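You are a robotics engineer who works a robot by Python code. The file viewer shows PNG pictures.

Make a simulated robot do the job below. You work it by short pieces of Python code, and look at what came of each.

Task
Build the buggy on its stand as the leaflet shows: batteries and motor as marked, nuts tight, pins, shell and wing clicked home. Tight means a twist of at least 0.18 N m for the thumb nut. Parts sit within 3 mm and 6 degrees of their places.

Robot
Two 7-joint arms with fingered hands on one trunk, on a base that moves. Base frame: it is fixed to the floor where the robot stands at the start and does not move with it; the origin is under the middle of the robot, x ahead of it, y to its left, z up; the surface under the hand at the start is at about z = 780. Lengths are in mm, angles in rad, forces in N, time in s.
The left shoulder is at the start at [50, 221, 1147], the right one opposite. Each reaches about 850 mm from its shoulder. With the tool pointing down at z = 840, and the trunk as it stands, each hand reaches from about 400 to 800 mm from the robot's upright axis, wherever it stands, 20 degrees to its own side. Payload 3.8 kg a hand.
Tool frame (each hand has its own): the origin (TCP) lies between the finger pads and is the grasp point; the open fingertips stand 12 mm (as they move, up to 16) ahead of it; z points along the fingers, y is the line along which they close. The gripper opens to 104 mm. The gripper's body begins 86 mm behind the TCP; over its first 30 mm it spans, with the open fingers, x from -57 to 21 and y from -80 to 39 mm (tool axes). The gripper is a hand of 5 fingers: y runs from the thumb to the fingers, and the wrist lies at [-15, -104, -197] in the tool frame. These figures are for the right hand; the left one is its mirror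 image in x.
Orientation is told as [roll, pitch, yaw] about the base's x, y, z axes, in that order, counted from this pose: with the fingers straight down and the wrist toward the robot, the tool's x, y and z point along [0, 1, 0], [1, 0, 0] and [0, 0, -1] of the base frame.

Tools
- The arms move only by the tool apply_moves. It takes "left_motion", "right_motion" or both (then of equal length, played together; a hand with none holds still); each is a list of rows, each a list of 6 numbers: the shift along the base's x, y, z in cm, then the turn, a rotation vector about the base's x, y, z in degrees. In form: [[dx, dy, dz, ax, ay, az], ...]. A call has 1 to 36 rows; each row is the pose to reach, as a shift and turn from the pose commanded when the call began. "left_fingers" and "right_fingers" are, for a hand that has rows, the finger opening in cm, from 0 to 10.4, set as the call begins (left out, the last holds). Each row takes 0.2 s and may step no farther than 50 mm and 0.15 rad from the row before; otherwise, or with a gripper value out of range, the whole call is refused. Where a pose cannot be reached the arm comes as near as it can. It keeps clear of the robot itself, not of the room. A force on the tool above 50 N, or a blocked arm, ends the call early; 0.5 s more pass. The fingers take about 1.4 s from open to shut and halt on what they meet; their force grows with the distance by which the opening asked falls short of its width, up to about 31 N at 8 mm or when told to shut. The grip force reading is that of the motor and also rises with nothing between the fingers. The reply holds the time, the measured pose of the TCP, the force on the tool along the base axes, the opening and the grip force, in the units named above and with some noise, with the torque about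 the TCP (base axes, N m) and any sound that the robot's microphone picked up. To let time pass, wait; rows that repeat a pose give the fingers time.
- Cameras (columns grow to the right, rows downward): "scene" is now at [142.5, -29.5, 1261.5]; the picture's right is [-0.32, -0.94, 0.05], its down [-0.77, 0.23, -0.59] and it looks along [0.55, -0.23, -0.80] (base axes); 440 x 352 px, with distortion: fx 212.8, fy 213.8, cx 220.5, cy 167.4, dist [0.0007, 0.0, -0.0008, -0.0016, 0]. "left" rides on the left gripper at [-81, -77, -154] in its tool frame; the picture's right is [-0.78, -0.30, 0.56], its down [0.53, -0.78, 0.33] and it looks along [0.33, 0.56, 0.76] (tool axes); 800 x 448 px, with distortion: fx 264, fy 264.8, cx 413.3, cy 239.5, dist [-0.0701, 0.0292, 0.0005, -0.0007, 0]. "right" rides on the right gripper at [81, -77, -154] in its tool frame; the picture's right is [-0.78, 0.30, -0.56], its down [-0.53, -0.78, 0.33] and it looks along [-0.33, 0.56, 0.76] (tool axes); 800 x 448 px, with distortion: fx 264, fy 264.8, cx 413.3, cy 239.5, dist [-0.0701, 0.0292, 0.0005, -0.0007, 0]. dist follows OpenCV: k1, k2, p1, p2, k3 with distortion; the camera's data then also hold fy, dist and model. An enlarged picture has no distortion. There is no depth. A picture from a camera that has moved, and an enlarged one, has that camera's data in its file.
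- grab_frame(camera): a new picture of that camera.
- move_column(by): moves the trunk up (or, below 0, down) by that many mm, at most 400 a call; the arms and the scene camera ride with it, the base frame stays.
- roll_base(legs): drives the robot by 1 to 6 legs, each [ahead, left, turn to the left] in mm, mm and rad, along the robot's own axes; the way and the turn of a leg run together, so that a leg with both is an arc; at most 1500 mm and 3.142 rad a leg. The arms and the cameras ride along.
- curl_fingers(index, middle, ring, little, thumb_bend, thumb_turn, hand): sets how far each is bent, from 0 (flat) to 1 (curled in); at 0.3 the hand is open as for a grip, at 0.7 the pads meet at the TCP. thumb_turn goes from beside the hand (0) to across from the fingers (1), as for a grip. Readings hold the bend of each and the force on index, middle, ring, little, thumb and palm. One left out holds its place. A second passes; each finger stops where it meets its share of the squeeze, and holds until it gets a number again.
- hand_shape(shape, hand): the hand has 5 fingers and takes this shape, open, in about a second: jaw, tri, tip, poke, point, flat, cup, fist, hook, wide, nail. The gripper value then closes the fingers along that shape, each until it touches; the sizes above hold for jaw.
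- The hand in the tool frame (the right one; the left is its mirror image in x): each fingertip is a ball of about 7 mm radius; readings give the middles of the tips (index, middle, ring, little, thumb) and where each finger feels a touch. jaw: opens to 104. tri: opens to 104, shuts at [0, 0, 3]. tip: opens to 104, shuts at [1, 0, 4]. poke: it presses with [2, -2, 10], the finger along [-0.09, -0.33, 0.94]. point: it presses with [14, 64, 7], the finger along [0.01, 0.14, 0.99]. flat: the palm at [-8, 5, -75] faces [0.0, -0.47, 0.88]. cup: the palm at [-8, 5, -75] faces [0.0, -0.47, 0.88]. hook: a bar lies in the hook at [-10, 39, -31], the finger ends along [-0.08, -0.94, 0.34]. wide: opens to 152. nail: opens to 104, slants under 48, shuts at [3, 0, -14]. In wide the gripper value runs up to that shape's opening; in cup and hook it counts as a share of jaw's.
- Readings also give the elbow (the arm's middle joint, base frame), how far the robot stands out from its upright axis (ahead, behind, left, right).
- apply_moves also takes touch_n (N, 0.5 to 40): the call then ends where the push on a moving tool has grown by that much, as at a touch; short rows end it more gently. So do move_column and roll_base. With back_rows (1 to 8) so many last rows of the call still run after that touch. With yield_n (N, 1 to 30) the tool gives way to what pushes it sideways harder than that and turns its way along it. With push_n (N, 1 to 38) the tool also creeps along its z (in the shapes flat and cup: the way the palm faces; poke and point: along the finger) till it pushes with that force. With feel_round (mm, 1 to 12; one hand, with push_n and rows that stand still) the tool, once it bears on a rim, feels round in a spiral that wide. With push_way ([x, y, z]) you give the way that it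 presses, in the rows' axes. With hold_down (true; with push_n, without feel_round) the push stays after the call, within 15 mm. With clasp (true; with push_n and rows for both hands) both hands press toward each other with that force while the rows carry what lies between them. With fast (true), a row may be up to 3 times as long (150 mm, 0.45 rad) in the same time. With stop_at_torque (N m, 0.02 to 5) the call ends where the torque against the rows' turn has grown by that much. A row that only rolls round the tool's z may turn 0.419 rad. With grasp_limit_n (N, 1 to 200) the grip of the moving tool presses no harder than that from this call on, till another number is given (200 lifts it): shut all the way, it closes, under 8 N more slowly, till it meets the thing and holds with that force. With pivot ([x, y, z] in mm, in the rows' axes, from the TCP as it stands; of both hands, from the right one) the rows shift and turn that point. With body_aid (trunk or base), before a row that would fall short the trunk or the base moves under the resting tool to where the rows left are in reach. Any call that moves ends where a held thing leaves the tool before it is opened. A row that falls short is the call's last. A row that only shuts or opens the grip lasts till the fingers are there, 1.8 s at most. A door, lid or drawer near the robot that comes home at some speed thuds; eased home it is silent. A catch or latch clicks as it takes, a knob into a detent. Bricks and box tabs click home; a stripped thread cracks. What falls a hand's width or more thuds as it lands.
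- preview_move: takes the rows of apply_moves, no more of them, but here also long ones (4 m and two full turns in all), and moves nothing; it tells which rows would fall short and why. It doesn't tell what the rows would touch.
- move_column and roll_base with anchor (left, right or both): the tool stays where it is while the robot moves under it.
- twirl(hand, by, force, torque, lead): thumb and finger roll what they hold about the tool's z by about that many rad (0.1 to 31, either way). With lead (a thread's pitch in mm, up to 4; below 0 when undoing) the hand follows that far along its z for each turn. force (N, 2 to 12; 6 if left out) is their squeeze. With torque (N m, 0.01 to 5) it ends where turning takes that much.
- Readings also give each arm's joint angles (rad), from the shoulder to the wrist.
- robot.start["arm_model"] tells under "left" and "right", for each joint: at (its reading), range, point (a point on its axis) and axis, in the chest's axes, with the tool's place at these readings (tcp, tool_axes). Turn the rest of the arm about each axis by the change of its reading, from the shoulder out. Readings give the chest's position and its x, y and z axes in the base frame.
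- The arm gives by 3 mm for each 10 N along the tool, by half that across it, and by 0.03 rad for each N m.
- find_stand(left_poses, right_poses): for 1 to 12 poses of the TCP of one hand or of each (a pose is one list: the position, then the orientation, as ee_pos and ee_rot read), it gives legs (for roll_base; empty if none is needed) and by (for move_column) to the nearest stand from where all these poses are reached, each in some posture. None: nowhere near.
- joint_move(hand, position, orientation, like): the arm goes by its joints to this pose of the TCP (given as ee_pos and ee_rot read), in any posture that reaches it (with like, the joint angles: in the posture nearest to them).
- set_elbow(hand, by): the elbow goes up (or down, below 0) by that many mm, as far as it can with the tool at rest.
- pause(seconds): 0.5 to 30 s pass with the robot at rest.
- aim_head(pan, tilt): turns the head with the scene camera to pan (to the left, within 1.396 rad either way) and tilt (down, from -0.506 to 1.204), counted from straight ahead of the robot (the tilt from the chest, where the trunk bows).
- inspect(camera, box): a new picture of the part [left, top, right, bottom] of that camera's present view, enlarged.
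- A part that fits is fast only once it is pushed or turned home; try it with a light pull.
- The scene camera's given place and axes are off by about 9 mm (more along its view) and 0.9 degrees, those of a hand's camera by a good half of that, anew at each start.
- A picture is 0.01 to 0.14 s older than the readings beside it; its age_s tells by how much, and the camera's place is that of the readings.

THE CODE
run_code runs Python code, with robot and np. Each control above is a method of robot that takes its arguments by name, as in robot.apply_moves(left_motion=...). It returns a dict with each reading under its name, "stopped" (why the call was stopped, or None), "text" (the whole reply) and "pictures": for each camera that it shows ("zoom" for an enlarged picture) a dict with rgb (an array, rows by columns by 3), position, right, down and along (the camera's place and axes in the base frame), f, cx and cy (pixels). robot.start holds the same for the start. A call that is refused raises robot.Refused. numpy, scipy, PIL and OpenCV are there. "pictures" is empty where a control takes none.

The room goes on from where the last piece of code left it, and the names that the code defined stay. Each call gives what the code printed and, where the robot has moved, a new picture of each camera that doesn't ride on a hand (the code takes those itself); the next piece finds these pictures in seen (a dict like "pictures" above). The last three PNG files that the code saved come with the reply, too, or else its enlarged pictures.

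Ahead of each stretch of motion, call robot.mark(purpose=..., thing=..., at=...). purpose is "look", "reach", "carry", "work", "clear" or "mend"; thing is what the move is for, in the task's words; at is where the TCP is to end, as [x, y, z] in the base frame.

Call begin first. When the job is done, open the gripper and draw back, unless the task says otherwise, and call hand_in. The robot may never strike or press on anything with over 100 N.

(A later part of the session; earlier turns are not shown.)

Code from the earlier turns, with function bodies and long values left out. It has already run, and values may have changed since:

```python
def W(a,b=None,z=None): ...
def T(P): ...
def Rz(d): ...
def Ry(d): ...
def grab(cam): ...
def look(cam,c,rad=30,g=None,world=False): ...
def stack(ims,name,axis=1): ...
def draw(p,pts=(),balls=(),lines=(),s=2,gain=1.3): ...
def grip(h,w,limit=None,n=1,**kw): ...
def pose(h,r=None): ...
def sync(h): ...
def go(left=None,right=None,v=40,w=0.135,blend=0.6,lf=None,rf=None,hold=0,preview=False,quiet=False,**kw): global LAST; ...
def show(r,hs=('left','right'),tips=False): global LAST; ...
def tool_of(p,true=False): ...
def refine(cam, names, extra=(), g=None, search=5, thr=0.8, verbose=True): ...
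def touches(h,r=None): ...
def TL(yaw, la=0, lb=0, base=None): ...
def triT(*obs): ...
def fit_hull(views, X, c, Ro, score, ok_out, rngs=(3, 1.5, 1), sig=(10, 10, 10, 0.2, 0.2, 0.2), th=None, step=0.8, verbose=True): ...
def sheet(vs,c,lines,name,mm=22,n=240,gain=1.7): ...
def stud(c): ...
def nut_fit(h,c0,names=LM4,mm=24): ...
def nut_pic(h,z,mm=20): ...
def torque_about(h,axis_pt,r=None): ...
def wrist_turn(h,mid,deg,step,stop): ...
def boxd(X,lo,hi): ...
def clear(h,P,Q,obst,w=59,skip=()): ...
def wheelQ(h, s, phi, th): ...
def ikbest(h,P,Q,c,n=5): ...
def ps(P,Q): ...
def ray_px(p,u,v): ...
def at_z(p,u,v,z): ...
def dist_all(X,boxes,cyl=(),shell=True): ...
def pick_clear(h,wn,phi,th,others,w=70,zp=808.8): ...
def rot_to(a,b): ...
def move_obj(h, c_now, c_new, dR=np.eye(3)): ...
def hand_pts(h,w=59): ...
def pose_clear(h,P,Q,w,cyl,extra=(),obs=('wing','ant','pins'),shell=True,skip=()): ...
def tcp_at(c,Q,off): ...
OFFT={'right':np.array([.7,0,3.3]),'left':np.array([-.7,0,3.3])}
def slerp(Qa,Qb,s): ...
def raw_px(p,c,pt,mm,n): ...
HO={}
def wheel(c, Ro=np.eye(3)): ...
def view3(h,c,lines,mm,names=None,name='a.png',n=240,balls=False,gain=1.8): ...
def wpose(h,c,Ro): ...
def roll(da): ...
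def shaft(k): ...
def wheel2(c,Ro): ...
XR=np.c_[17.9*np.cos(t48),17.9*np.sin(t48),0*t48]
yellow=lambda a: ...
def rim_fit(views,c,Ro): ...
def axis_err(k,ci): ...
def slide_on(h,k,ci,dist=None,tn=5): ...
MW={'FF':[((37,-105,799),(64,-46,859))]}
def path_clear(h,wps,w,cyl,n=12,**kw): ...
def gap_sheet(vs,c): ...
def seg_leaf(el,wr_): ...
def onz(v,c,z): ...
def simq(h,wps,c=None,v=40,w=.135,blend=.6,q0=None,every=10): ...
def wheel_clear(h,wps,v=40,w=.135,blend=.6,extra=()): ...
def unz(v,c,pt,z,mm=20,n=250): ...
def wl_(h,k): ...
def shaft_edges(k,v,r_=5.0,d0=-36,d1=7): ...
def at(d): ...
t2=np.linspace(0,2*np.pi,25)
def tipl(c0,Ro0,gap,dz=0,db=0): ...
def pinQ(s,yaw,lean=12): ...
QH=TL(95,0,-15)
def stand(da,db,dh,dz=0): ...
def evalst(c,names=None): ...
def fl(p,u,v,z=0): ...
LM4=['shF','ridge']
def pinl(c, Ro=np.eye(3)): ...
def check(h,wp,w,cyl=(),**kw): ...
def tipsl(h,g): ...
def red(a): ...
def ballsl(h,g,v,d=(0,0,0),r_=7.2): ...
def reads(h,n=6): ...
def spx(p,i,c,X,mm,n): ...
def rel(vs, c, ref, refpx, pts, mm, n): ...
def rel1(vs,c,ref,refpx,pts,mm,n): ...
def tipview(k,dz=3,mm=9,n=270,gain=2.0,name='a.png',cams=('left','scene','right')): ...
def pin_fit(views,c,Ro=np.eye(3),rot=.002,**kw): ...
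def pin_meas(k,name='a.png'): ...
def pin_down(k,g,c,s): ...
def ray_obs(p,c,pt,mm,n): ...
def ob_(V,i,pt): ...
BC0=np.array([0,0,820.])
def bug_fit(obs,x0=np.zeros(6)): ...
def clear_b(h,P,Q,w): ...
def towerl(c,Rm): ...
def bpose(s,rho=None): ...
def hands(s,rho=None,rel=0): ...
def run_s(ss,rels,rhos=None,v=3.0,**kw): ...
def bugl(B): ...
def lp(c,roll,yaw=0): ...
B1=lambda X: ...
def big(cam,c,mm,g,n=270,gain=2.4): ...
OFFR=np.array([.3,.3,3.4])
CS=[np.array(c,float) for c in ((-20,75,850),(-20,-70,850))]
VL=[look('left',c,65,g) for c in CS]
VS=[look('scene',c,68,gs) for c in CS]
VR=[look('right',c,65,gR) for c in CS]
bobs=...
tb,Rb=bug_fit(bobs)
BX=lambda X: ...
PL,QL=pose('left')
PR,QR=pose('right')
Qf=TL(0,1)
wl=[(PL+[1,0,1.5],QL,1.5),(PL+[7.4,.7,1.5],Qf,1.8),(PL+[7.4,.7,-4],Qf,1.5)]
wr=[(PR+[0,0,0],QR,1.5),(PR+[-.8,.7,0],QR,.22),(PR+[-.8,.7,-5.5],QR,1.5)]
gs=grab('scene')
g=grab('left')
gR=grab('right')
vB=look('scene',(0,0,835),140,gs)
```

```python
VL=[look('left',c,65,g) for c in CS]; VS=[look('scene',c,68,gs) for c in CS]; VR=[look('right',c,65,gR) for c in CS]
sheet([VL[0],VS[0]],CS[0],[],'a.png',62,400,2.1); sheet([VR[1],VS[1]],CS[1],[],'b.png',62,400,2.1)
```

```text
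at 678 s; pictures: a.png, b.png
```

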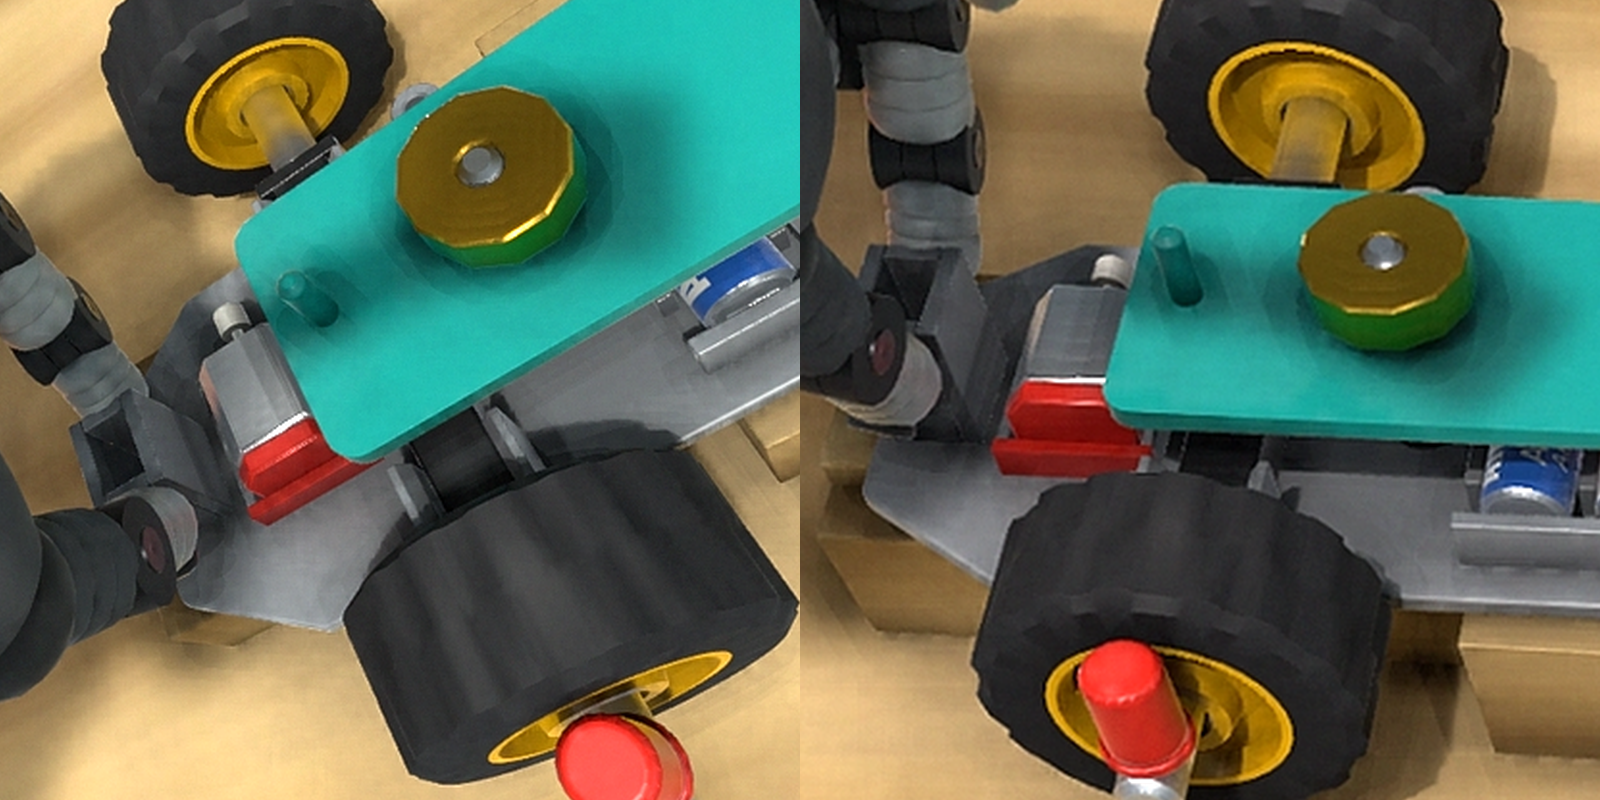

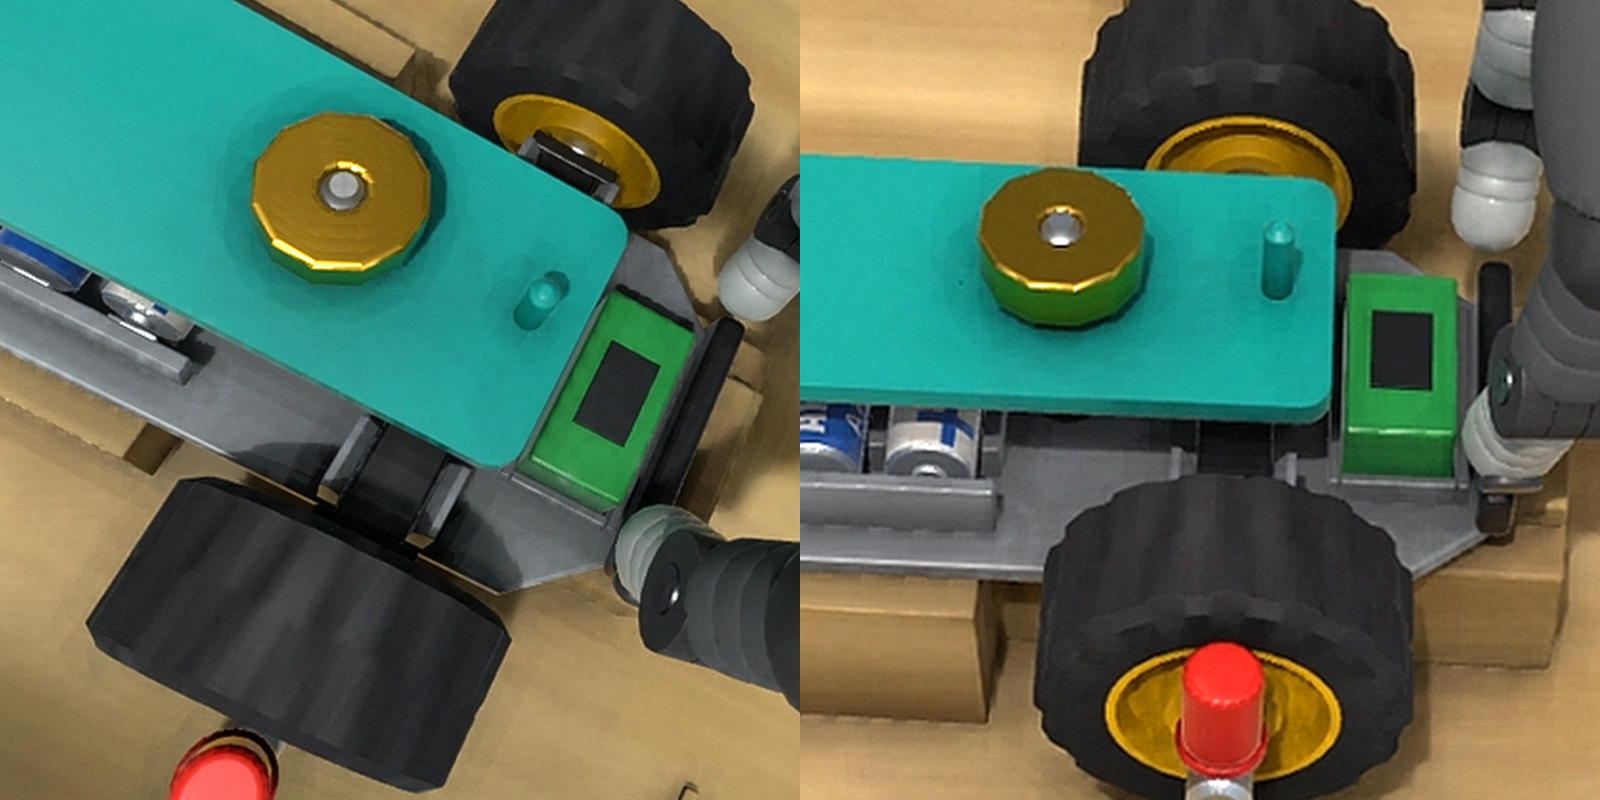

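```python
bobs={'pegR':[ob_(VL,0,(290,283)),ob_(VS,0,(1168,236))],'studR':[ob_(VL,0,(478,163)),ob_(VS,0,(1382,248))],
     'studF':[ob_(VS,1,(1059,227)),ob_(VR,1,(343,187))],'pegF':[ob_(VR,1,(546,291)),ob_(VS,1,(1280,229))],'pinFN':[ob_(VS,1,(1224,674)),ob_(VR,1,(218,787))],'pinRN':[ob_(VS,0,(1119,670)),ob_(VL,0,(609,764))]}
tb,Rb=bug_fit(bobs); BX=lambda X:BC0+tb+(np.array(X,float)-BC0)@Rb.T
for n,X in dict(mid_far=(36,-36,819.8),mid_far2=(36,36,819.8),mid_near=(-36,-36,819.8),mid_near2=(-36,36,819.8),nose_n=(-24,-120,819.8),nose_f=(24,-120,819.8),tail_n=(-19,133.3,819.8),tail_f=(19,133.3,819.8),tower=(0,124.5,850),bumper=(0,-117,830.8)).items(): print(n,BX(X).round(1))
P,Q=tool_of(gR,True); print(T(P+Q@OFFR))
```

```text
shift [-2.4  0.   3. ] rot about z,a,b [1.2 0.7 2.9] res 2.0
mid_far [ 34.3 -35.2 820.5]
mid_far2 [ 32.8  36.8 821.4]
mid_near [-37.6 -36.7 824.2]
mid_near2 [-39.1  35.3 825.1]
nose_n [ -23.9 -120.4  822.5]
nose_f [  24.1 -119.4  820. ]
tail_n [-24.2 132.9 825.5]
tail_f [ 13.7 133.7 823.6]
tower [ -3.5 124.2 854.6]
bumper [   0.6 -117.   832.3]
[   5.15154827 -115.53568296  845.4137998 ]
at 678 s; pictures: none, as the robot has not moved
```

```python
PL,QL=pose('left')
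r=go(left=[(PL+[5,-.2,0],TL(-1,0),1.5),(PL+[4.2,-.2,-6],TL(0,0),1.5)],touch_n=6,blend=.2,hold=1); print(touches('left'))
gs=grab('scene'); g=grab('left'); gR=grab('right')
vB=look('scene',(0,0,835),140,gs); draw(vB,lines=bugl(B1),s=3,gain=1.8).save('a.png')
stack([big('right',(0,-121,830),40,gR),big('scene',(-12,-121,826),22,gs),big('scene',(-15,134,826),22,gs)],'b.png',1)
stack([big('left',(-38,30,826),22,g),big('scene',(-38,0,826),45,gs),big('right',(-38,-30,826),22,gR)],'c.png',1)
```

```text
t 680.3 stopped: None
left T [ -1.3 125.5 849.5] yaw 0.2 z [ 0.002  0.    -1.   ] F [1.1 4.9 3.6] M [0.02 0.08 0.11] w 13.9 gf 16.1 ff [17.4, 0.1, 0.0, 0.0, 15.9, 0.0]
   q [ 1.19  0.94 -1.33  2.12  0.68 -1.19  1.02] el [-330.  380. 1058.] tips [-3.4, 14.2, 3.2] [-1.2, -13.8, 2.5]
  > left_touch: [[-3.9, 10.1, 4.2], -, -, -, [-1.3, -8.6, 4.1]]
[[-3.9, 10.1, 4.2], None, None, None, [-1.3, -8.6, 4.1]]
at 680 s; pictures: scene, a.png, b.png, c.png
```

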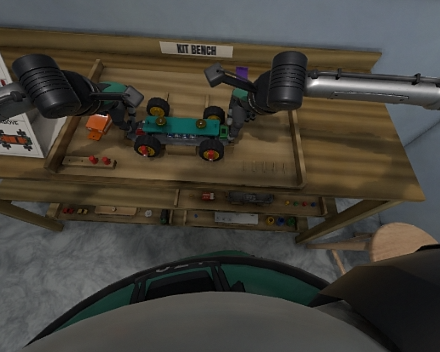

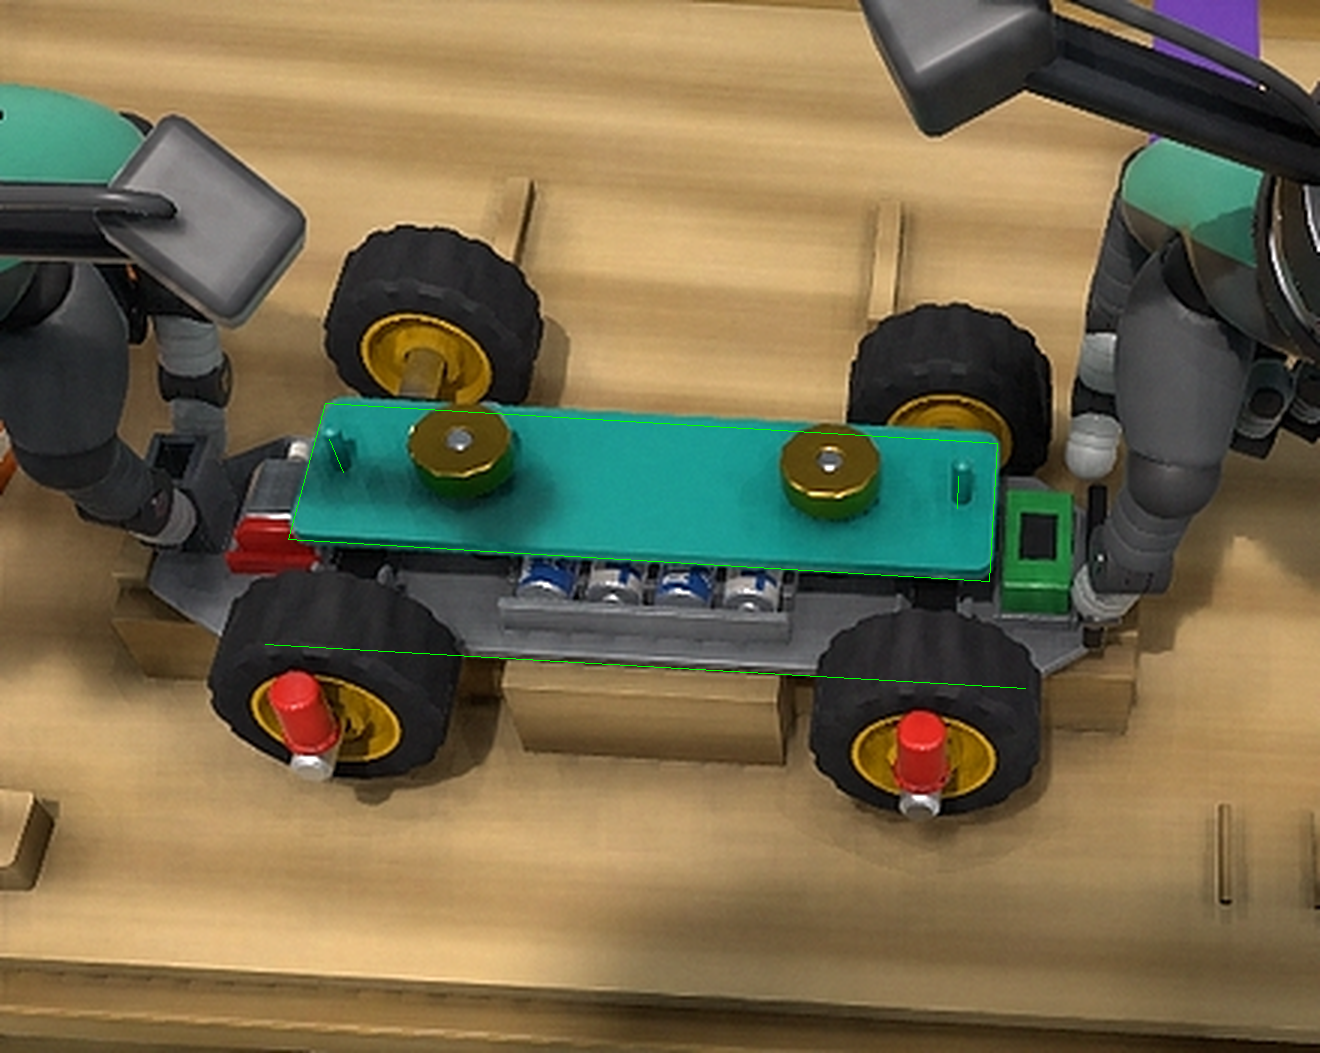

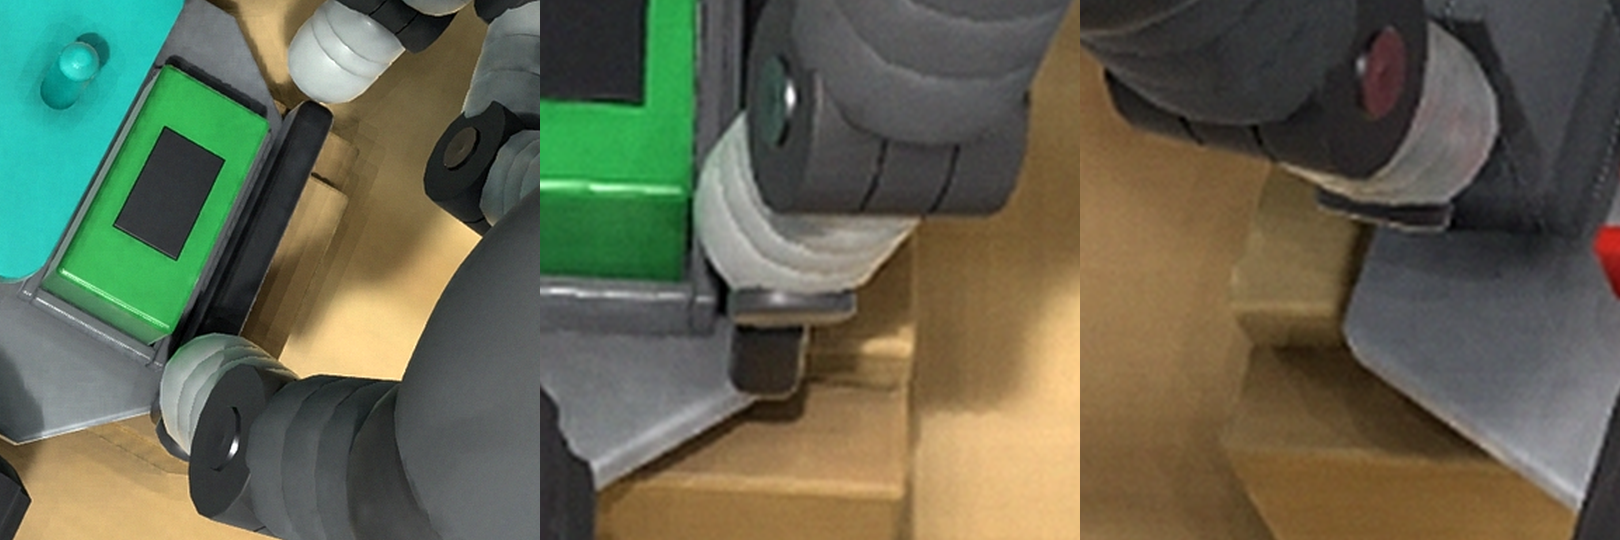

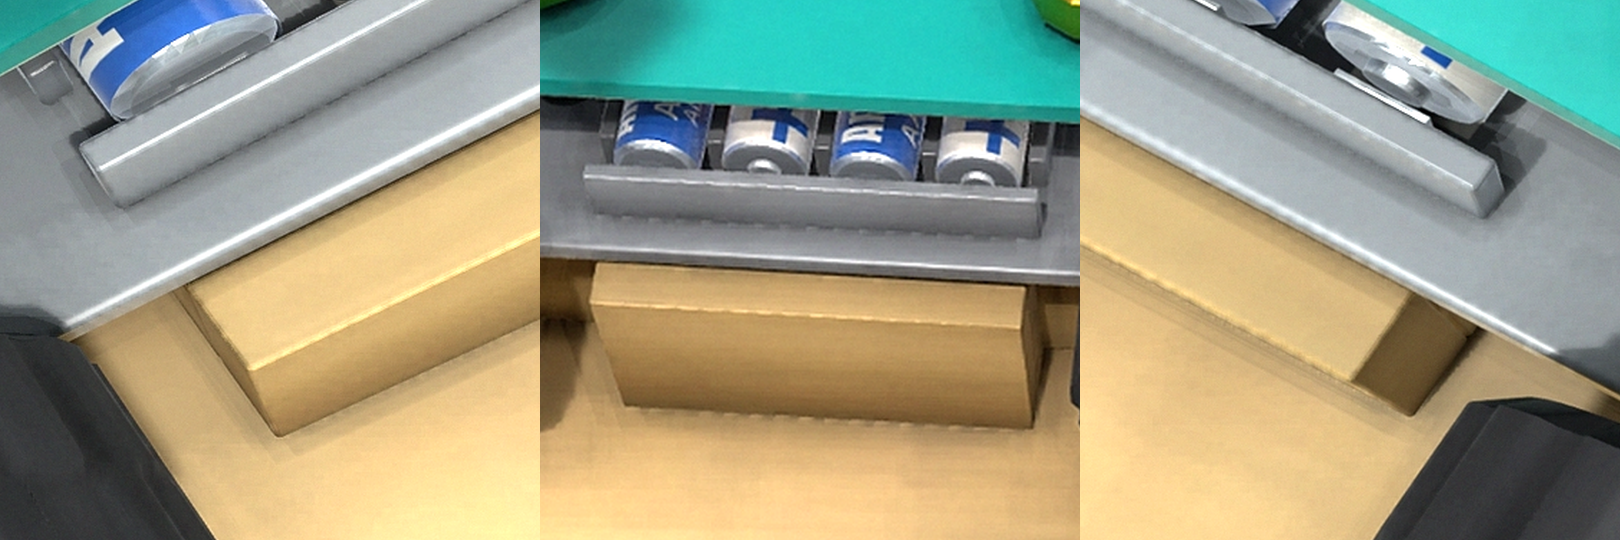

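```python
PL,QL=pose('left'); PR,QR=pose('right'); P,Q=tool_of(gR,True); pc=T(P+Q@OFFR); print(pc)
Pn,Qn=move_obj('right',pc,np.array([1.5,-117,832.3]),Rz(-4.2)@Ry(-5.5))
r=go(right=[(Pn+[0,0,11],slerp(QR,Qn,.6),2),(Pn,Qn,4)],left=[(PL+[0,2,1.2],QL,.6)],rf=60,touch_n=6,blend=.25); print(touches('left'),touches('right'))
PR,QR=pose('right')
r=go(right=[(PR+[9,0,0],QR,1.5)],touch_n=3.5,blend=.2); print(touches('right')); show(r,['left'])
gs=grab('scene'); g=grab('left'); gR=grab('right')
vB=look('scene',(0,0,835),140,gs); draw(vB,lines=bugl(B1),s=3,gain=1.8).save('a.png')
stack([big('right',(0,-121,830),40,gR),big('scene',(-12,-121,826),22,gs),big('scene',(-15,134,826),22,gs)],'b.png',1)
stack([big('left',(-38,30,826),22,g),big('scene',(-38,0,826),45,gs),big('right',(-38,-30,826),22,gR)],'c.png',1)
```

```text
[   4.59590529 -114.39565796  846.05911202]
t 682.1 stopped: None
left T [ -1.8 127.3 850.8] yaw 0.0 z [ 0.    -0.002 -1.   ] F [0.4 0.4 3.4] M [0.01 0.03 0.03] w 13.9 gf 16.2 ff [16.4, 0.0, 0.1, 0.0, 16.0, 0.0]
   q [ 1.19  0.94 -1.33  2.12  0.68 -1.18  1.01] el [-329.  380. 1056.] tips [-3.4, 14.2, 3.2] [-2.3, -14.2, 4.1]
right T [   1.2 -120.   834.8] yaw -0.1 z [-0.042  0.234 -0.971] F [ 0.9 -0.7 -0.2] M [-0.02  0.03 -0.03] w 60.1 gf 0.0 ff [0.0, 0.0, 0.1, 0.0, 0.1, 0.0]
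   q [ 1.26  1.07 -1.55  2.32  0.53 -1.25  1.74] el [-143. -503. 1077.] tips [0.6, 37.0, 4.8] [0.9, -37.6, 2.9]
  > left_touch: [[-4.0, 10.0, 4.2], -, -, -, [-2.4, -9.3, 2.4]]
[[-4.0, 10.0, 4.2], None, None, None, [-2.4, -9.3, 2.4]] None
t 684.0 stopped: None
right T [   7.4 -120.3  833.5] yaw -0.1 z [-0.042  0.232 -0.972] F [-3.6  0.3 -1. ] M [ 0.03 -0.04 -0.03] w 63.4 gf 0.0 ff [0.0, 0.1, 0.0, 0.0, 2.9, 0.1]
   q [ 1.26  1.07 -1.54  2.3   0.55 -1.24  1.72] el [-142. -499. 1078.] tips [0.6, 37.0, 4.8] [-0.2, -41.6, 2.9]
  > left_touch: [[-4.7, 10.5, 3.8], -, -, -, [-2.4, -9.3, 3.6]]
  > right_touch: [-, -, -, -, [0.2, -33.8, 2.5]]
[None, None, None, None, [0.2, -33.8, 2.5]]
t 684.0 stopped: None
left T [ -2.8 127.8 848.6] yaw -0.0 z [-0.    -0.001 -1.   ] F [-0.7  1.1  0.4] M [ 0.01  0.   -0.01] w 13.6 gf 15.8 ff [14.5, 0.0, 0.1, 0.0, 15.6, 0.1]
   q [ 1.19  0.95 -1.33  2.12  0.68 -1.18  1.01] el [-329.  380. 1056.] tips [-5.7, 13.5, 3.7] [-2.8, -13.8, 2.8]
  > left_touch: [[-4.7, 10.5, 3.8], -, -, -, [-2.4, -9.3, 3.6]]
  > right_touch: [-, -, -, -, [0.2, -33.8, 2.5]]
at 684 s; pictures: scene, a.png, b.png, c.png
```

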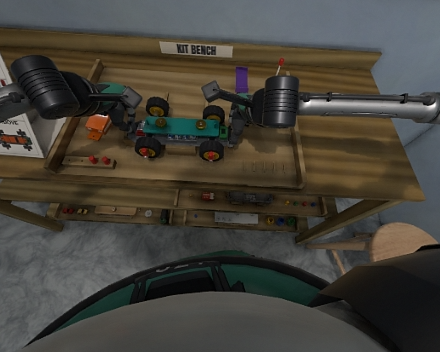

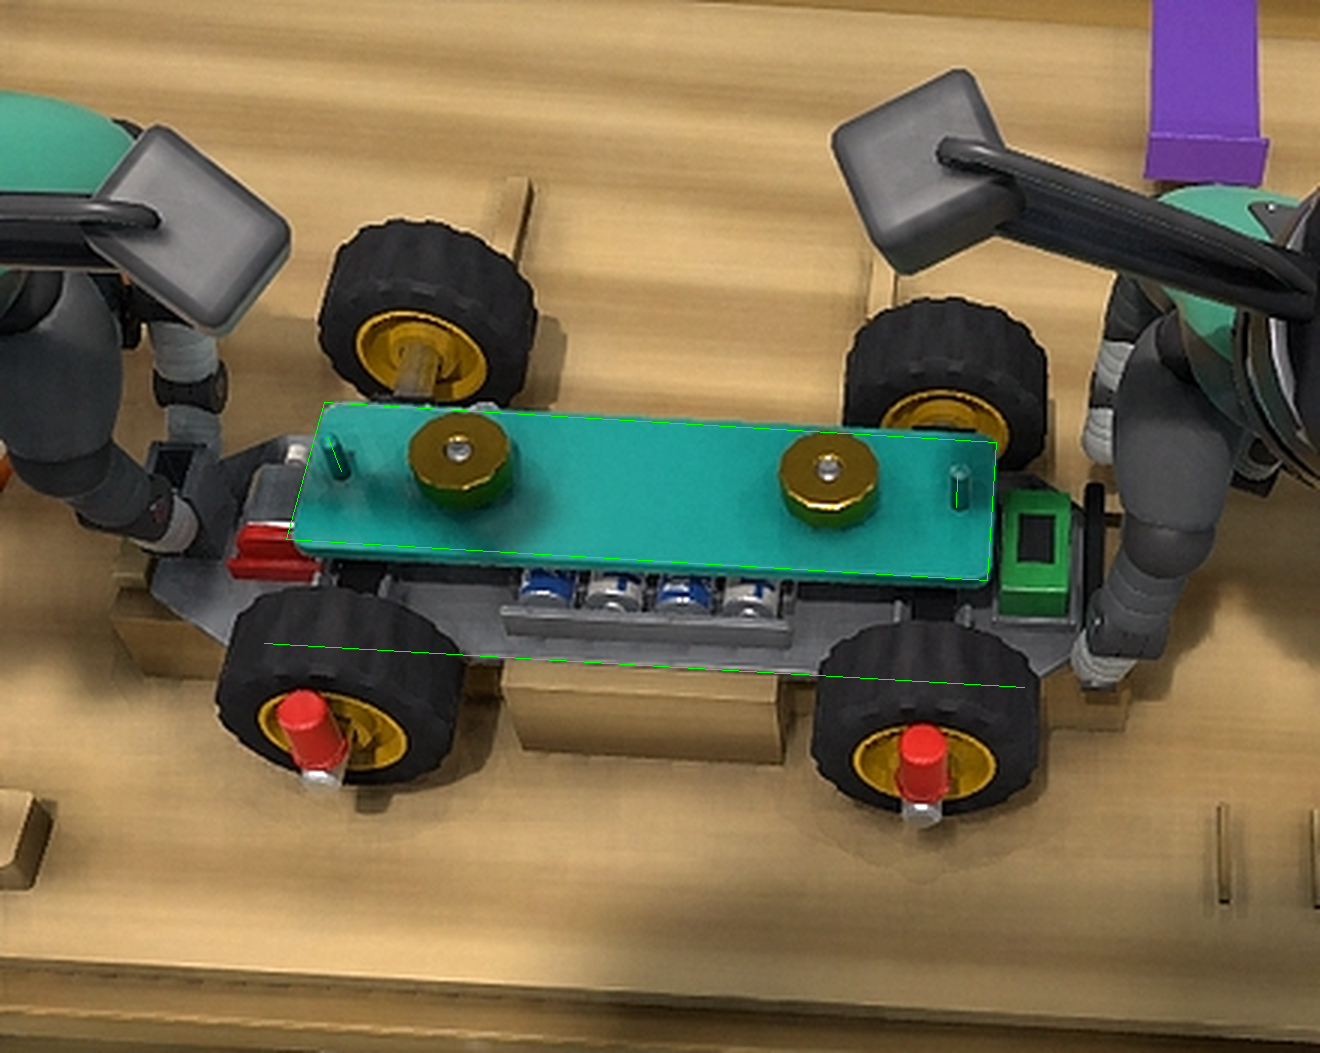

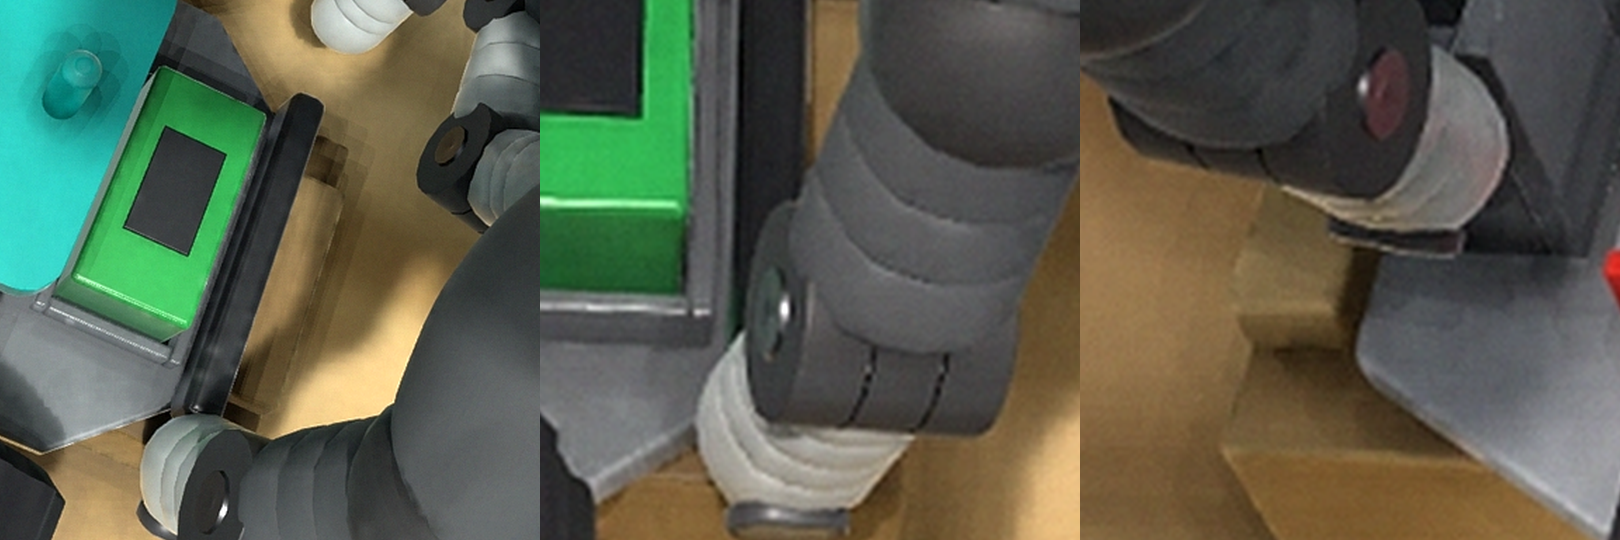

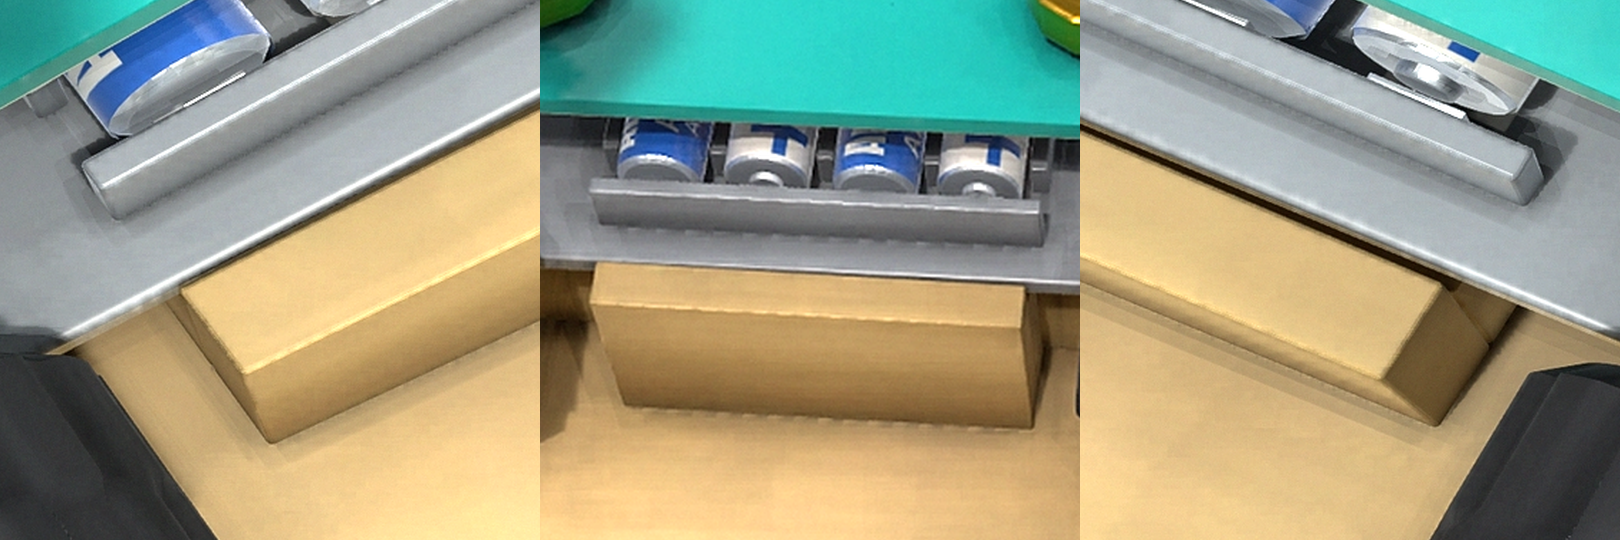

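```python
PL,QL=pose('left'); PR,QR=pose('right')
r=go(right=[(PR+[-8.5,0,0],QR,3)],left=[(PL+[1.5,-1.5,0],QL,.6)],blend=.2); print(touches('left'),touches('right'))
r=grip('left',32,n=1)
def far_wheels(name='a.png'):
    gs=refine('scene',LM4); out={}; ims=[]
    for k,c0 in (('RF',(52,73,828)),('FF',(42,-75,828))):
        v=look('scene',np.array(c0)+[10,0,8],40,gs); ims.append(sheet([v],np.array(c0,float)+[0,0,8],[],None,36,250,2.2)); out[k]=v
    for k in ('RN','FN'):
        c=HO[k]+[0,0,18]; v=look('scene',c,26,gs); cc,_=pin_fit([v],c,verbose=False); cc=onz(v,cc,851.6); print(k,'pin top',cc.round(1)); out[k]=cc
    stack(ims,name,1); return out
fw=far_wheels()
g=grab('left'); gR=grab('right')
stack([big('left',(50,73,830),36,g,250),big('right',(45,-75,830),36,gR,250)],'b.png',1)
```

```text
t 686.3 stopped: None
left T [ -1.  126.9 848. ] yaw 0.2 z [ 0.002  0.003 -1.   ] F [ 0.3  5.6 -1.3] M [ 0.02 -0.02  0.02] w 13.4 gf 16.4 ff [14.5, 0.0, 0.0, 0.0, 14.8, 0.1]
   q [ 1.19  0.94 -1.33  2.11  0.68 -1.19  1.02] el [-329.  380. 1058.] tips [-3.9, 12.7, 4.3] [-2.8, -13.8, 2.8]
right T [   1.5 -119.2  834.1] yaw -0.1 z [-0.042  0.232 -0.972] F [0.3 0.5 0. ] M [-0.   -0.02 -0.03] w 62.0 gf 0.1 ff [0.0, 0.1, 0.1, 0.0, 0.0, 0.0]
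   q [ 1.26  1.07 -1.54  2.32  0.53 -1.25  1.74] el [-143. -502. 1075.] tips [0.6, 37.0, 4.8] [-0.1, -37.8, 3.0]
  > left_touch: [[-4.6, 8.6, 4.2], -, -, -, [-3.0, -9.2, 2.8]]
[[-4.6, 8.6, 4.2], None, None, None, [-3.0, -9.2, 2.8]] None
t 688.2 stopped: None
left T [ -0.8 126.6 848.3] yaw 0.2 z [ 0.002  0.003 -1.   ] F [-0.1  0.3  0.3] M [ 0.01 -0.02 -0.04] w 30.2 gf 0.0 ff [0.0, 0.0, 0.0, 0.0, 0.0, 0.0]
   q [ 1.19  0.94 -1.33  2.11  0.68 -1.19  1.02] el [-329.  380. 1058.] tips [-0.7, 23.0, 3.7] [0.2, -23.8, 2.5]
scene marks ['shF'] corr [0.11 0.02 0.07] [-0.1  0.3  0. ] res 0.0  
RN pin top [-72.4  74.5 851.6]
FN pin top [-73.3 -75.5 851.6]
at 688 s; pictures: scene, a.png, b.png
```

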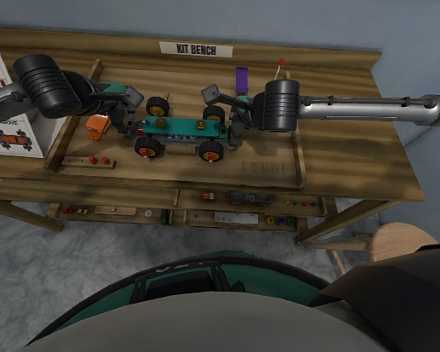

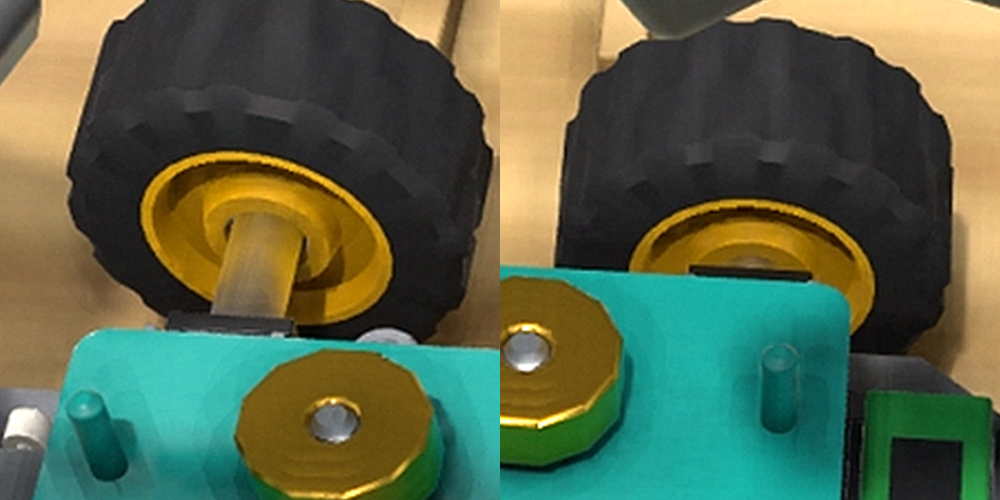

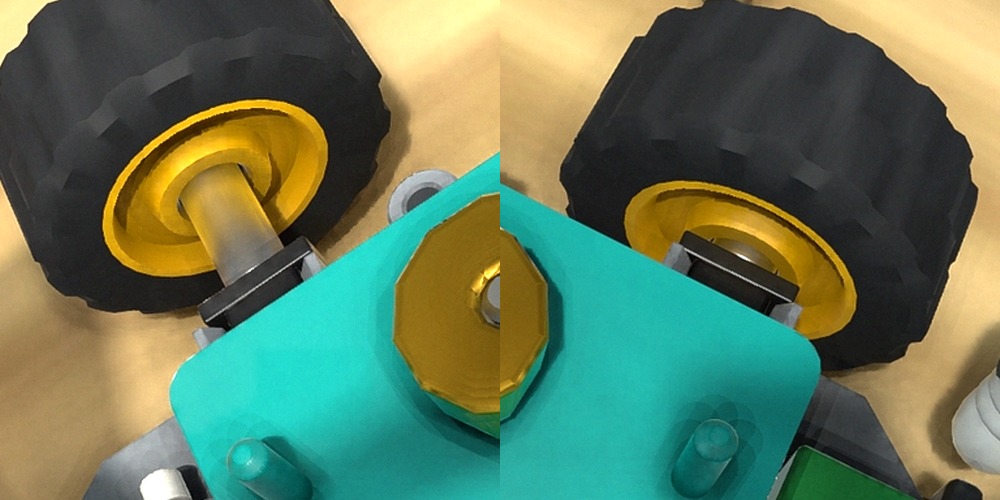

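```python
WIN={}
for k,c0,v2 in (('RF',(60,75,827.7),look('left',(55,73,830),40,g)),('FF',(45,-75,827.7),look('right',(45,-75,830),40,gR))):
    v=fw[k]; c,Ro=fit_hull([v],XR,np.array(c0,float),Ry(-90),yellow,lambda col:col.max()<60,rngs=(4,2,.9),sig=(3,3,3,.03,.03,.03),th=(.4,.2),step=.7); c=onz(v,c,827.7); WIN[k]=c; print(k,c.round(1))
    c2,Ro=fit_hull([v2],XR,np.array(c0,float),Ry(-90),yellow,lambda col:col.max()<70,rngs=(4,2,.9),sig=(3,3,3,.03,.03,.03),th=(.4,.2),step=.7); print('  hand',onz(v2,c2,827.7).round(1))
for k in ('RN','FN'): HO[k]=np.array([*fw[k][:2],833.6])
for k in ('RF','FF'):
    n=HO[k[0]+'N']; HO[k]=np.array([n[0]+149.5,n[1]+(WIN[k][1]-n[1])*149.5/(WIN[k][0]-n[0]),833.4]); print(k,'hole',HO[k].round(1),'wheel out by',round(WIN[k][0]+25+8.3-HO[k][0],1))
```

```text
fit [ 53.75  70.98 836.47] axis [-1.    -0.008  0.017] rot [ -0.3 -89.    1.1] n [121] rms 0.04
RF [ 61.6  74.4 827.7]
fit [ 61.71  73.34 830.8 ] axis [-1.    -0.002  0.007] rot [ -0.2 -89.6   0.4] n [119] rms 0.03
  hand [ 64.2  73.9 827.7]
fit [ 36.41 -75.49 835.59] axis [-1.    -0.009  0.011] rot [ -0.  -89.3   0.8] n [72] rms 0.03
FF [ 43.1 -75.2 827.7]
fit [ 42.14 -74.56 829.65] axis [-1.    -0.013  0.007] rot [  0.9 -89.6   0.3] n [86] rms 0.06
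  hand [ 43.3 -74.6 827.7]
RF hole [ 77.1  74.4 833.4] wheel out by 17.8
FF hole [ 76.2 -75.  833.4] wheel out by 0.2
at 688 s; pictures: 2141_zoom.png, 2142_zoom.png
```

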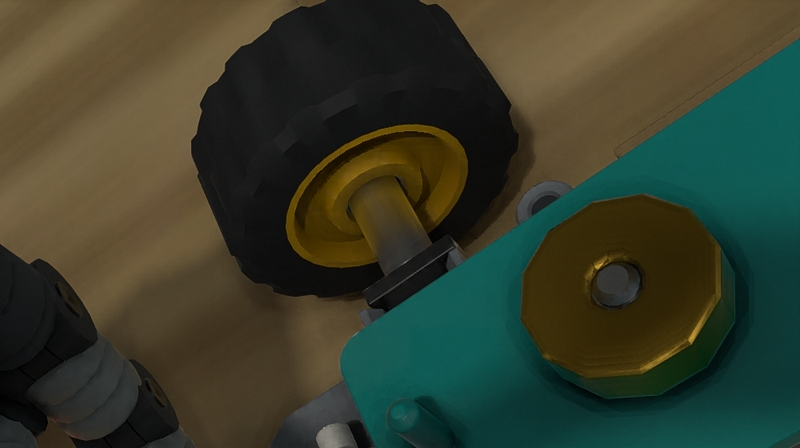

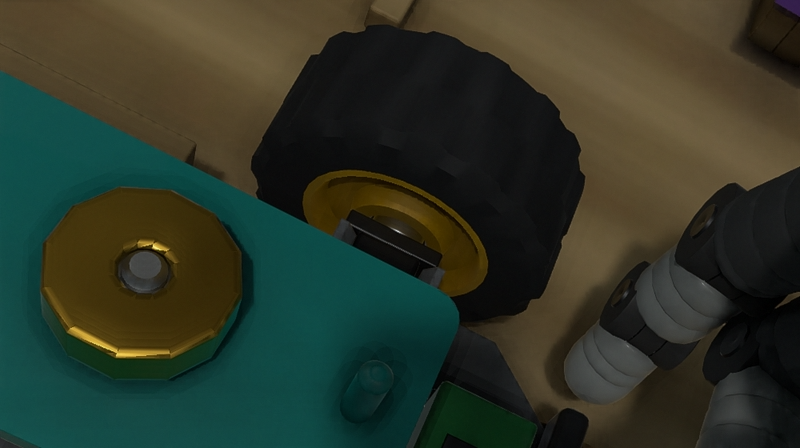

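```python
MW['RF']=[((61.6,45,798),(86.6,104,857))]; MW['FF']=[((43,-104.5,798),(68,-46,857))]; MW['RN']=[((-64,45,798),(-39,104,857))]; MW['FN']=[((-65,-105,798),(-40,-46,857))]
sync('left'); sync('right'); PL,QL=pose('left'); PR,QR=pose('right')
QF=pinQ(1,-90); Pp=tcp_at(np.array([101,74.4,868]),QF,OFFT['left'])
wl=[(PL+[0,0,22],QL,14),((35,120,884),slerp(QL,QF,.3)),((92,82,884),slerp(QL,QF,.92)),(Pp,QF,12)]
Pt=tcp_at(np.array([-13.5,-70,850.7+7+30]),QH,[14,63.5,-.3]); print(Pt)
wr=[(PR+[0,-5,22],QR,14),((8,-130,880),slerp(QR,QH,.35)),(Pt,QH,20)]
if check('left',wl,31)&check('right',wr,62):
    robot.mark(purpose='mend',thing='rear far wheel back onto its axle',at=[float(x) for x in W(Pp-[25,0,32])])
    r=go(left=wl,right=wr,blend=.45)
    r=robot.hand_shape(shape='point',hand='right'); show(r,['right'])
    gR=grab('right'); g=grab('left'); cc=np.array([-13.5,-70,851.]); P,Q=tool_of(gR,True); print('tip',T(P+Q@np.array(r['right_fingertips'][0])))
    ring=[W(cc+np.c_[7*np.cos(t2),7*np.sin(t2),0*t2])]; gs=refine('scene',LM4)
    stack([sheet([v],cc+[0,0,15],ring+ballsl('right',gR,v)[:1],None,40,250,1.8) for v in (look('right',cc,50,gR),look('scene',cc,50,gs))],'b.png',1)
    cc=np.array([90,74.4,850.]); P,Q=tool_of(g,True); print(T(P+Q@OFFT['left']))
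    stack([sheet([v],cc,wheel2(np.array([86.6,74.4,827.7]),Ry(90))+ballsl('left',g,v),None,45,280,1.8) for v in (look('left',cc,50,g),look('scene',cc,50,gs))],'a.png',1)
```

```text
[   5.98111544 -129.84663739  871.35355899]
left err 0.0 margin 0.39 [ 1.47  0.1  -1.23  0.51  1.85 -1.61 -1.37] [-169.  196. 1092.] [(4.7, 0), (13.1, 0), (13.1, 1), (10.3, 1)]
right err 0.0 margin 0.14 [ 0.78  1.14 -0.85  1.97  1.89 -0.92 -0.97] [-186. -528. 1048.] [(-0.5, 0), (6.1, 1), (15.0, 1)]
t 691.9 stopped: None
left T [102.7  71.1 872.4] yaw -89.9 z [-0.212 -0.    -0.977] F [-0.  -0.6  0.1] M [-0.01  0.01  0.  ] w 30.3 gf 0.1 ff [0.0, 0.1, 0.0, 0.0, 0.1, 0.0]
   q [ 1.47  0.09 -1.21  0.5   1.83 -1.62 -1.36] el [-168.  199. 1092.] tips [-0.7, 23.0, 3.7] [0.2, -23.8, 2.5]
right T [   5.  -130.2  870.6] yaw 95.4 z [-0.003  0.256 -0.967] F [ 0.3 -0.1  0. ] M [-0.   -0.02 -0.01] w 61.3 gf 0.2 ff [0.0, 0.1, 0.0, 0.0, 0.0, 0.1]
   q [ 1.36  1.23 -1.51  1.98  2.14 -0.74 -1.1 ] el [-169. -531. 1107.] tips [0.6, 37.0, 4.8] [-0.1, -37.8, 3.0]
t 693.5 stopped: None
right T [   4.6 -130.8  870.7] yaw 95.2 z [-0.004  0.257 -0.966] F [-0.7  0.4 -0.5] M [0.01 0.01 0.02] w 0.0 gf 0.0 ff [0.1, 0.1, 0.0, 0.0, 0.0, 0.0]
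   q [ 1.36  1.24 -1.51  1.98  2.13 -0.74 -1.09] el [-165. -531. 1111.] tips [14.3, 65.3, -1.7] [19.2, 32.1, -27.1]
tip [-14.5878945  -70.5923707  887.83119019]
scene marks ['shF', 'ridge'] corr [ 0.16  0.05 -0.02] [-0.1  0.4  0.1] res 0.01  
[102.4443178   72.30807907 869.0829792 ]
at 694 s; pictures: scene, b.png, a.png
```

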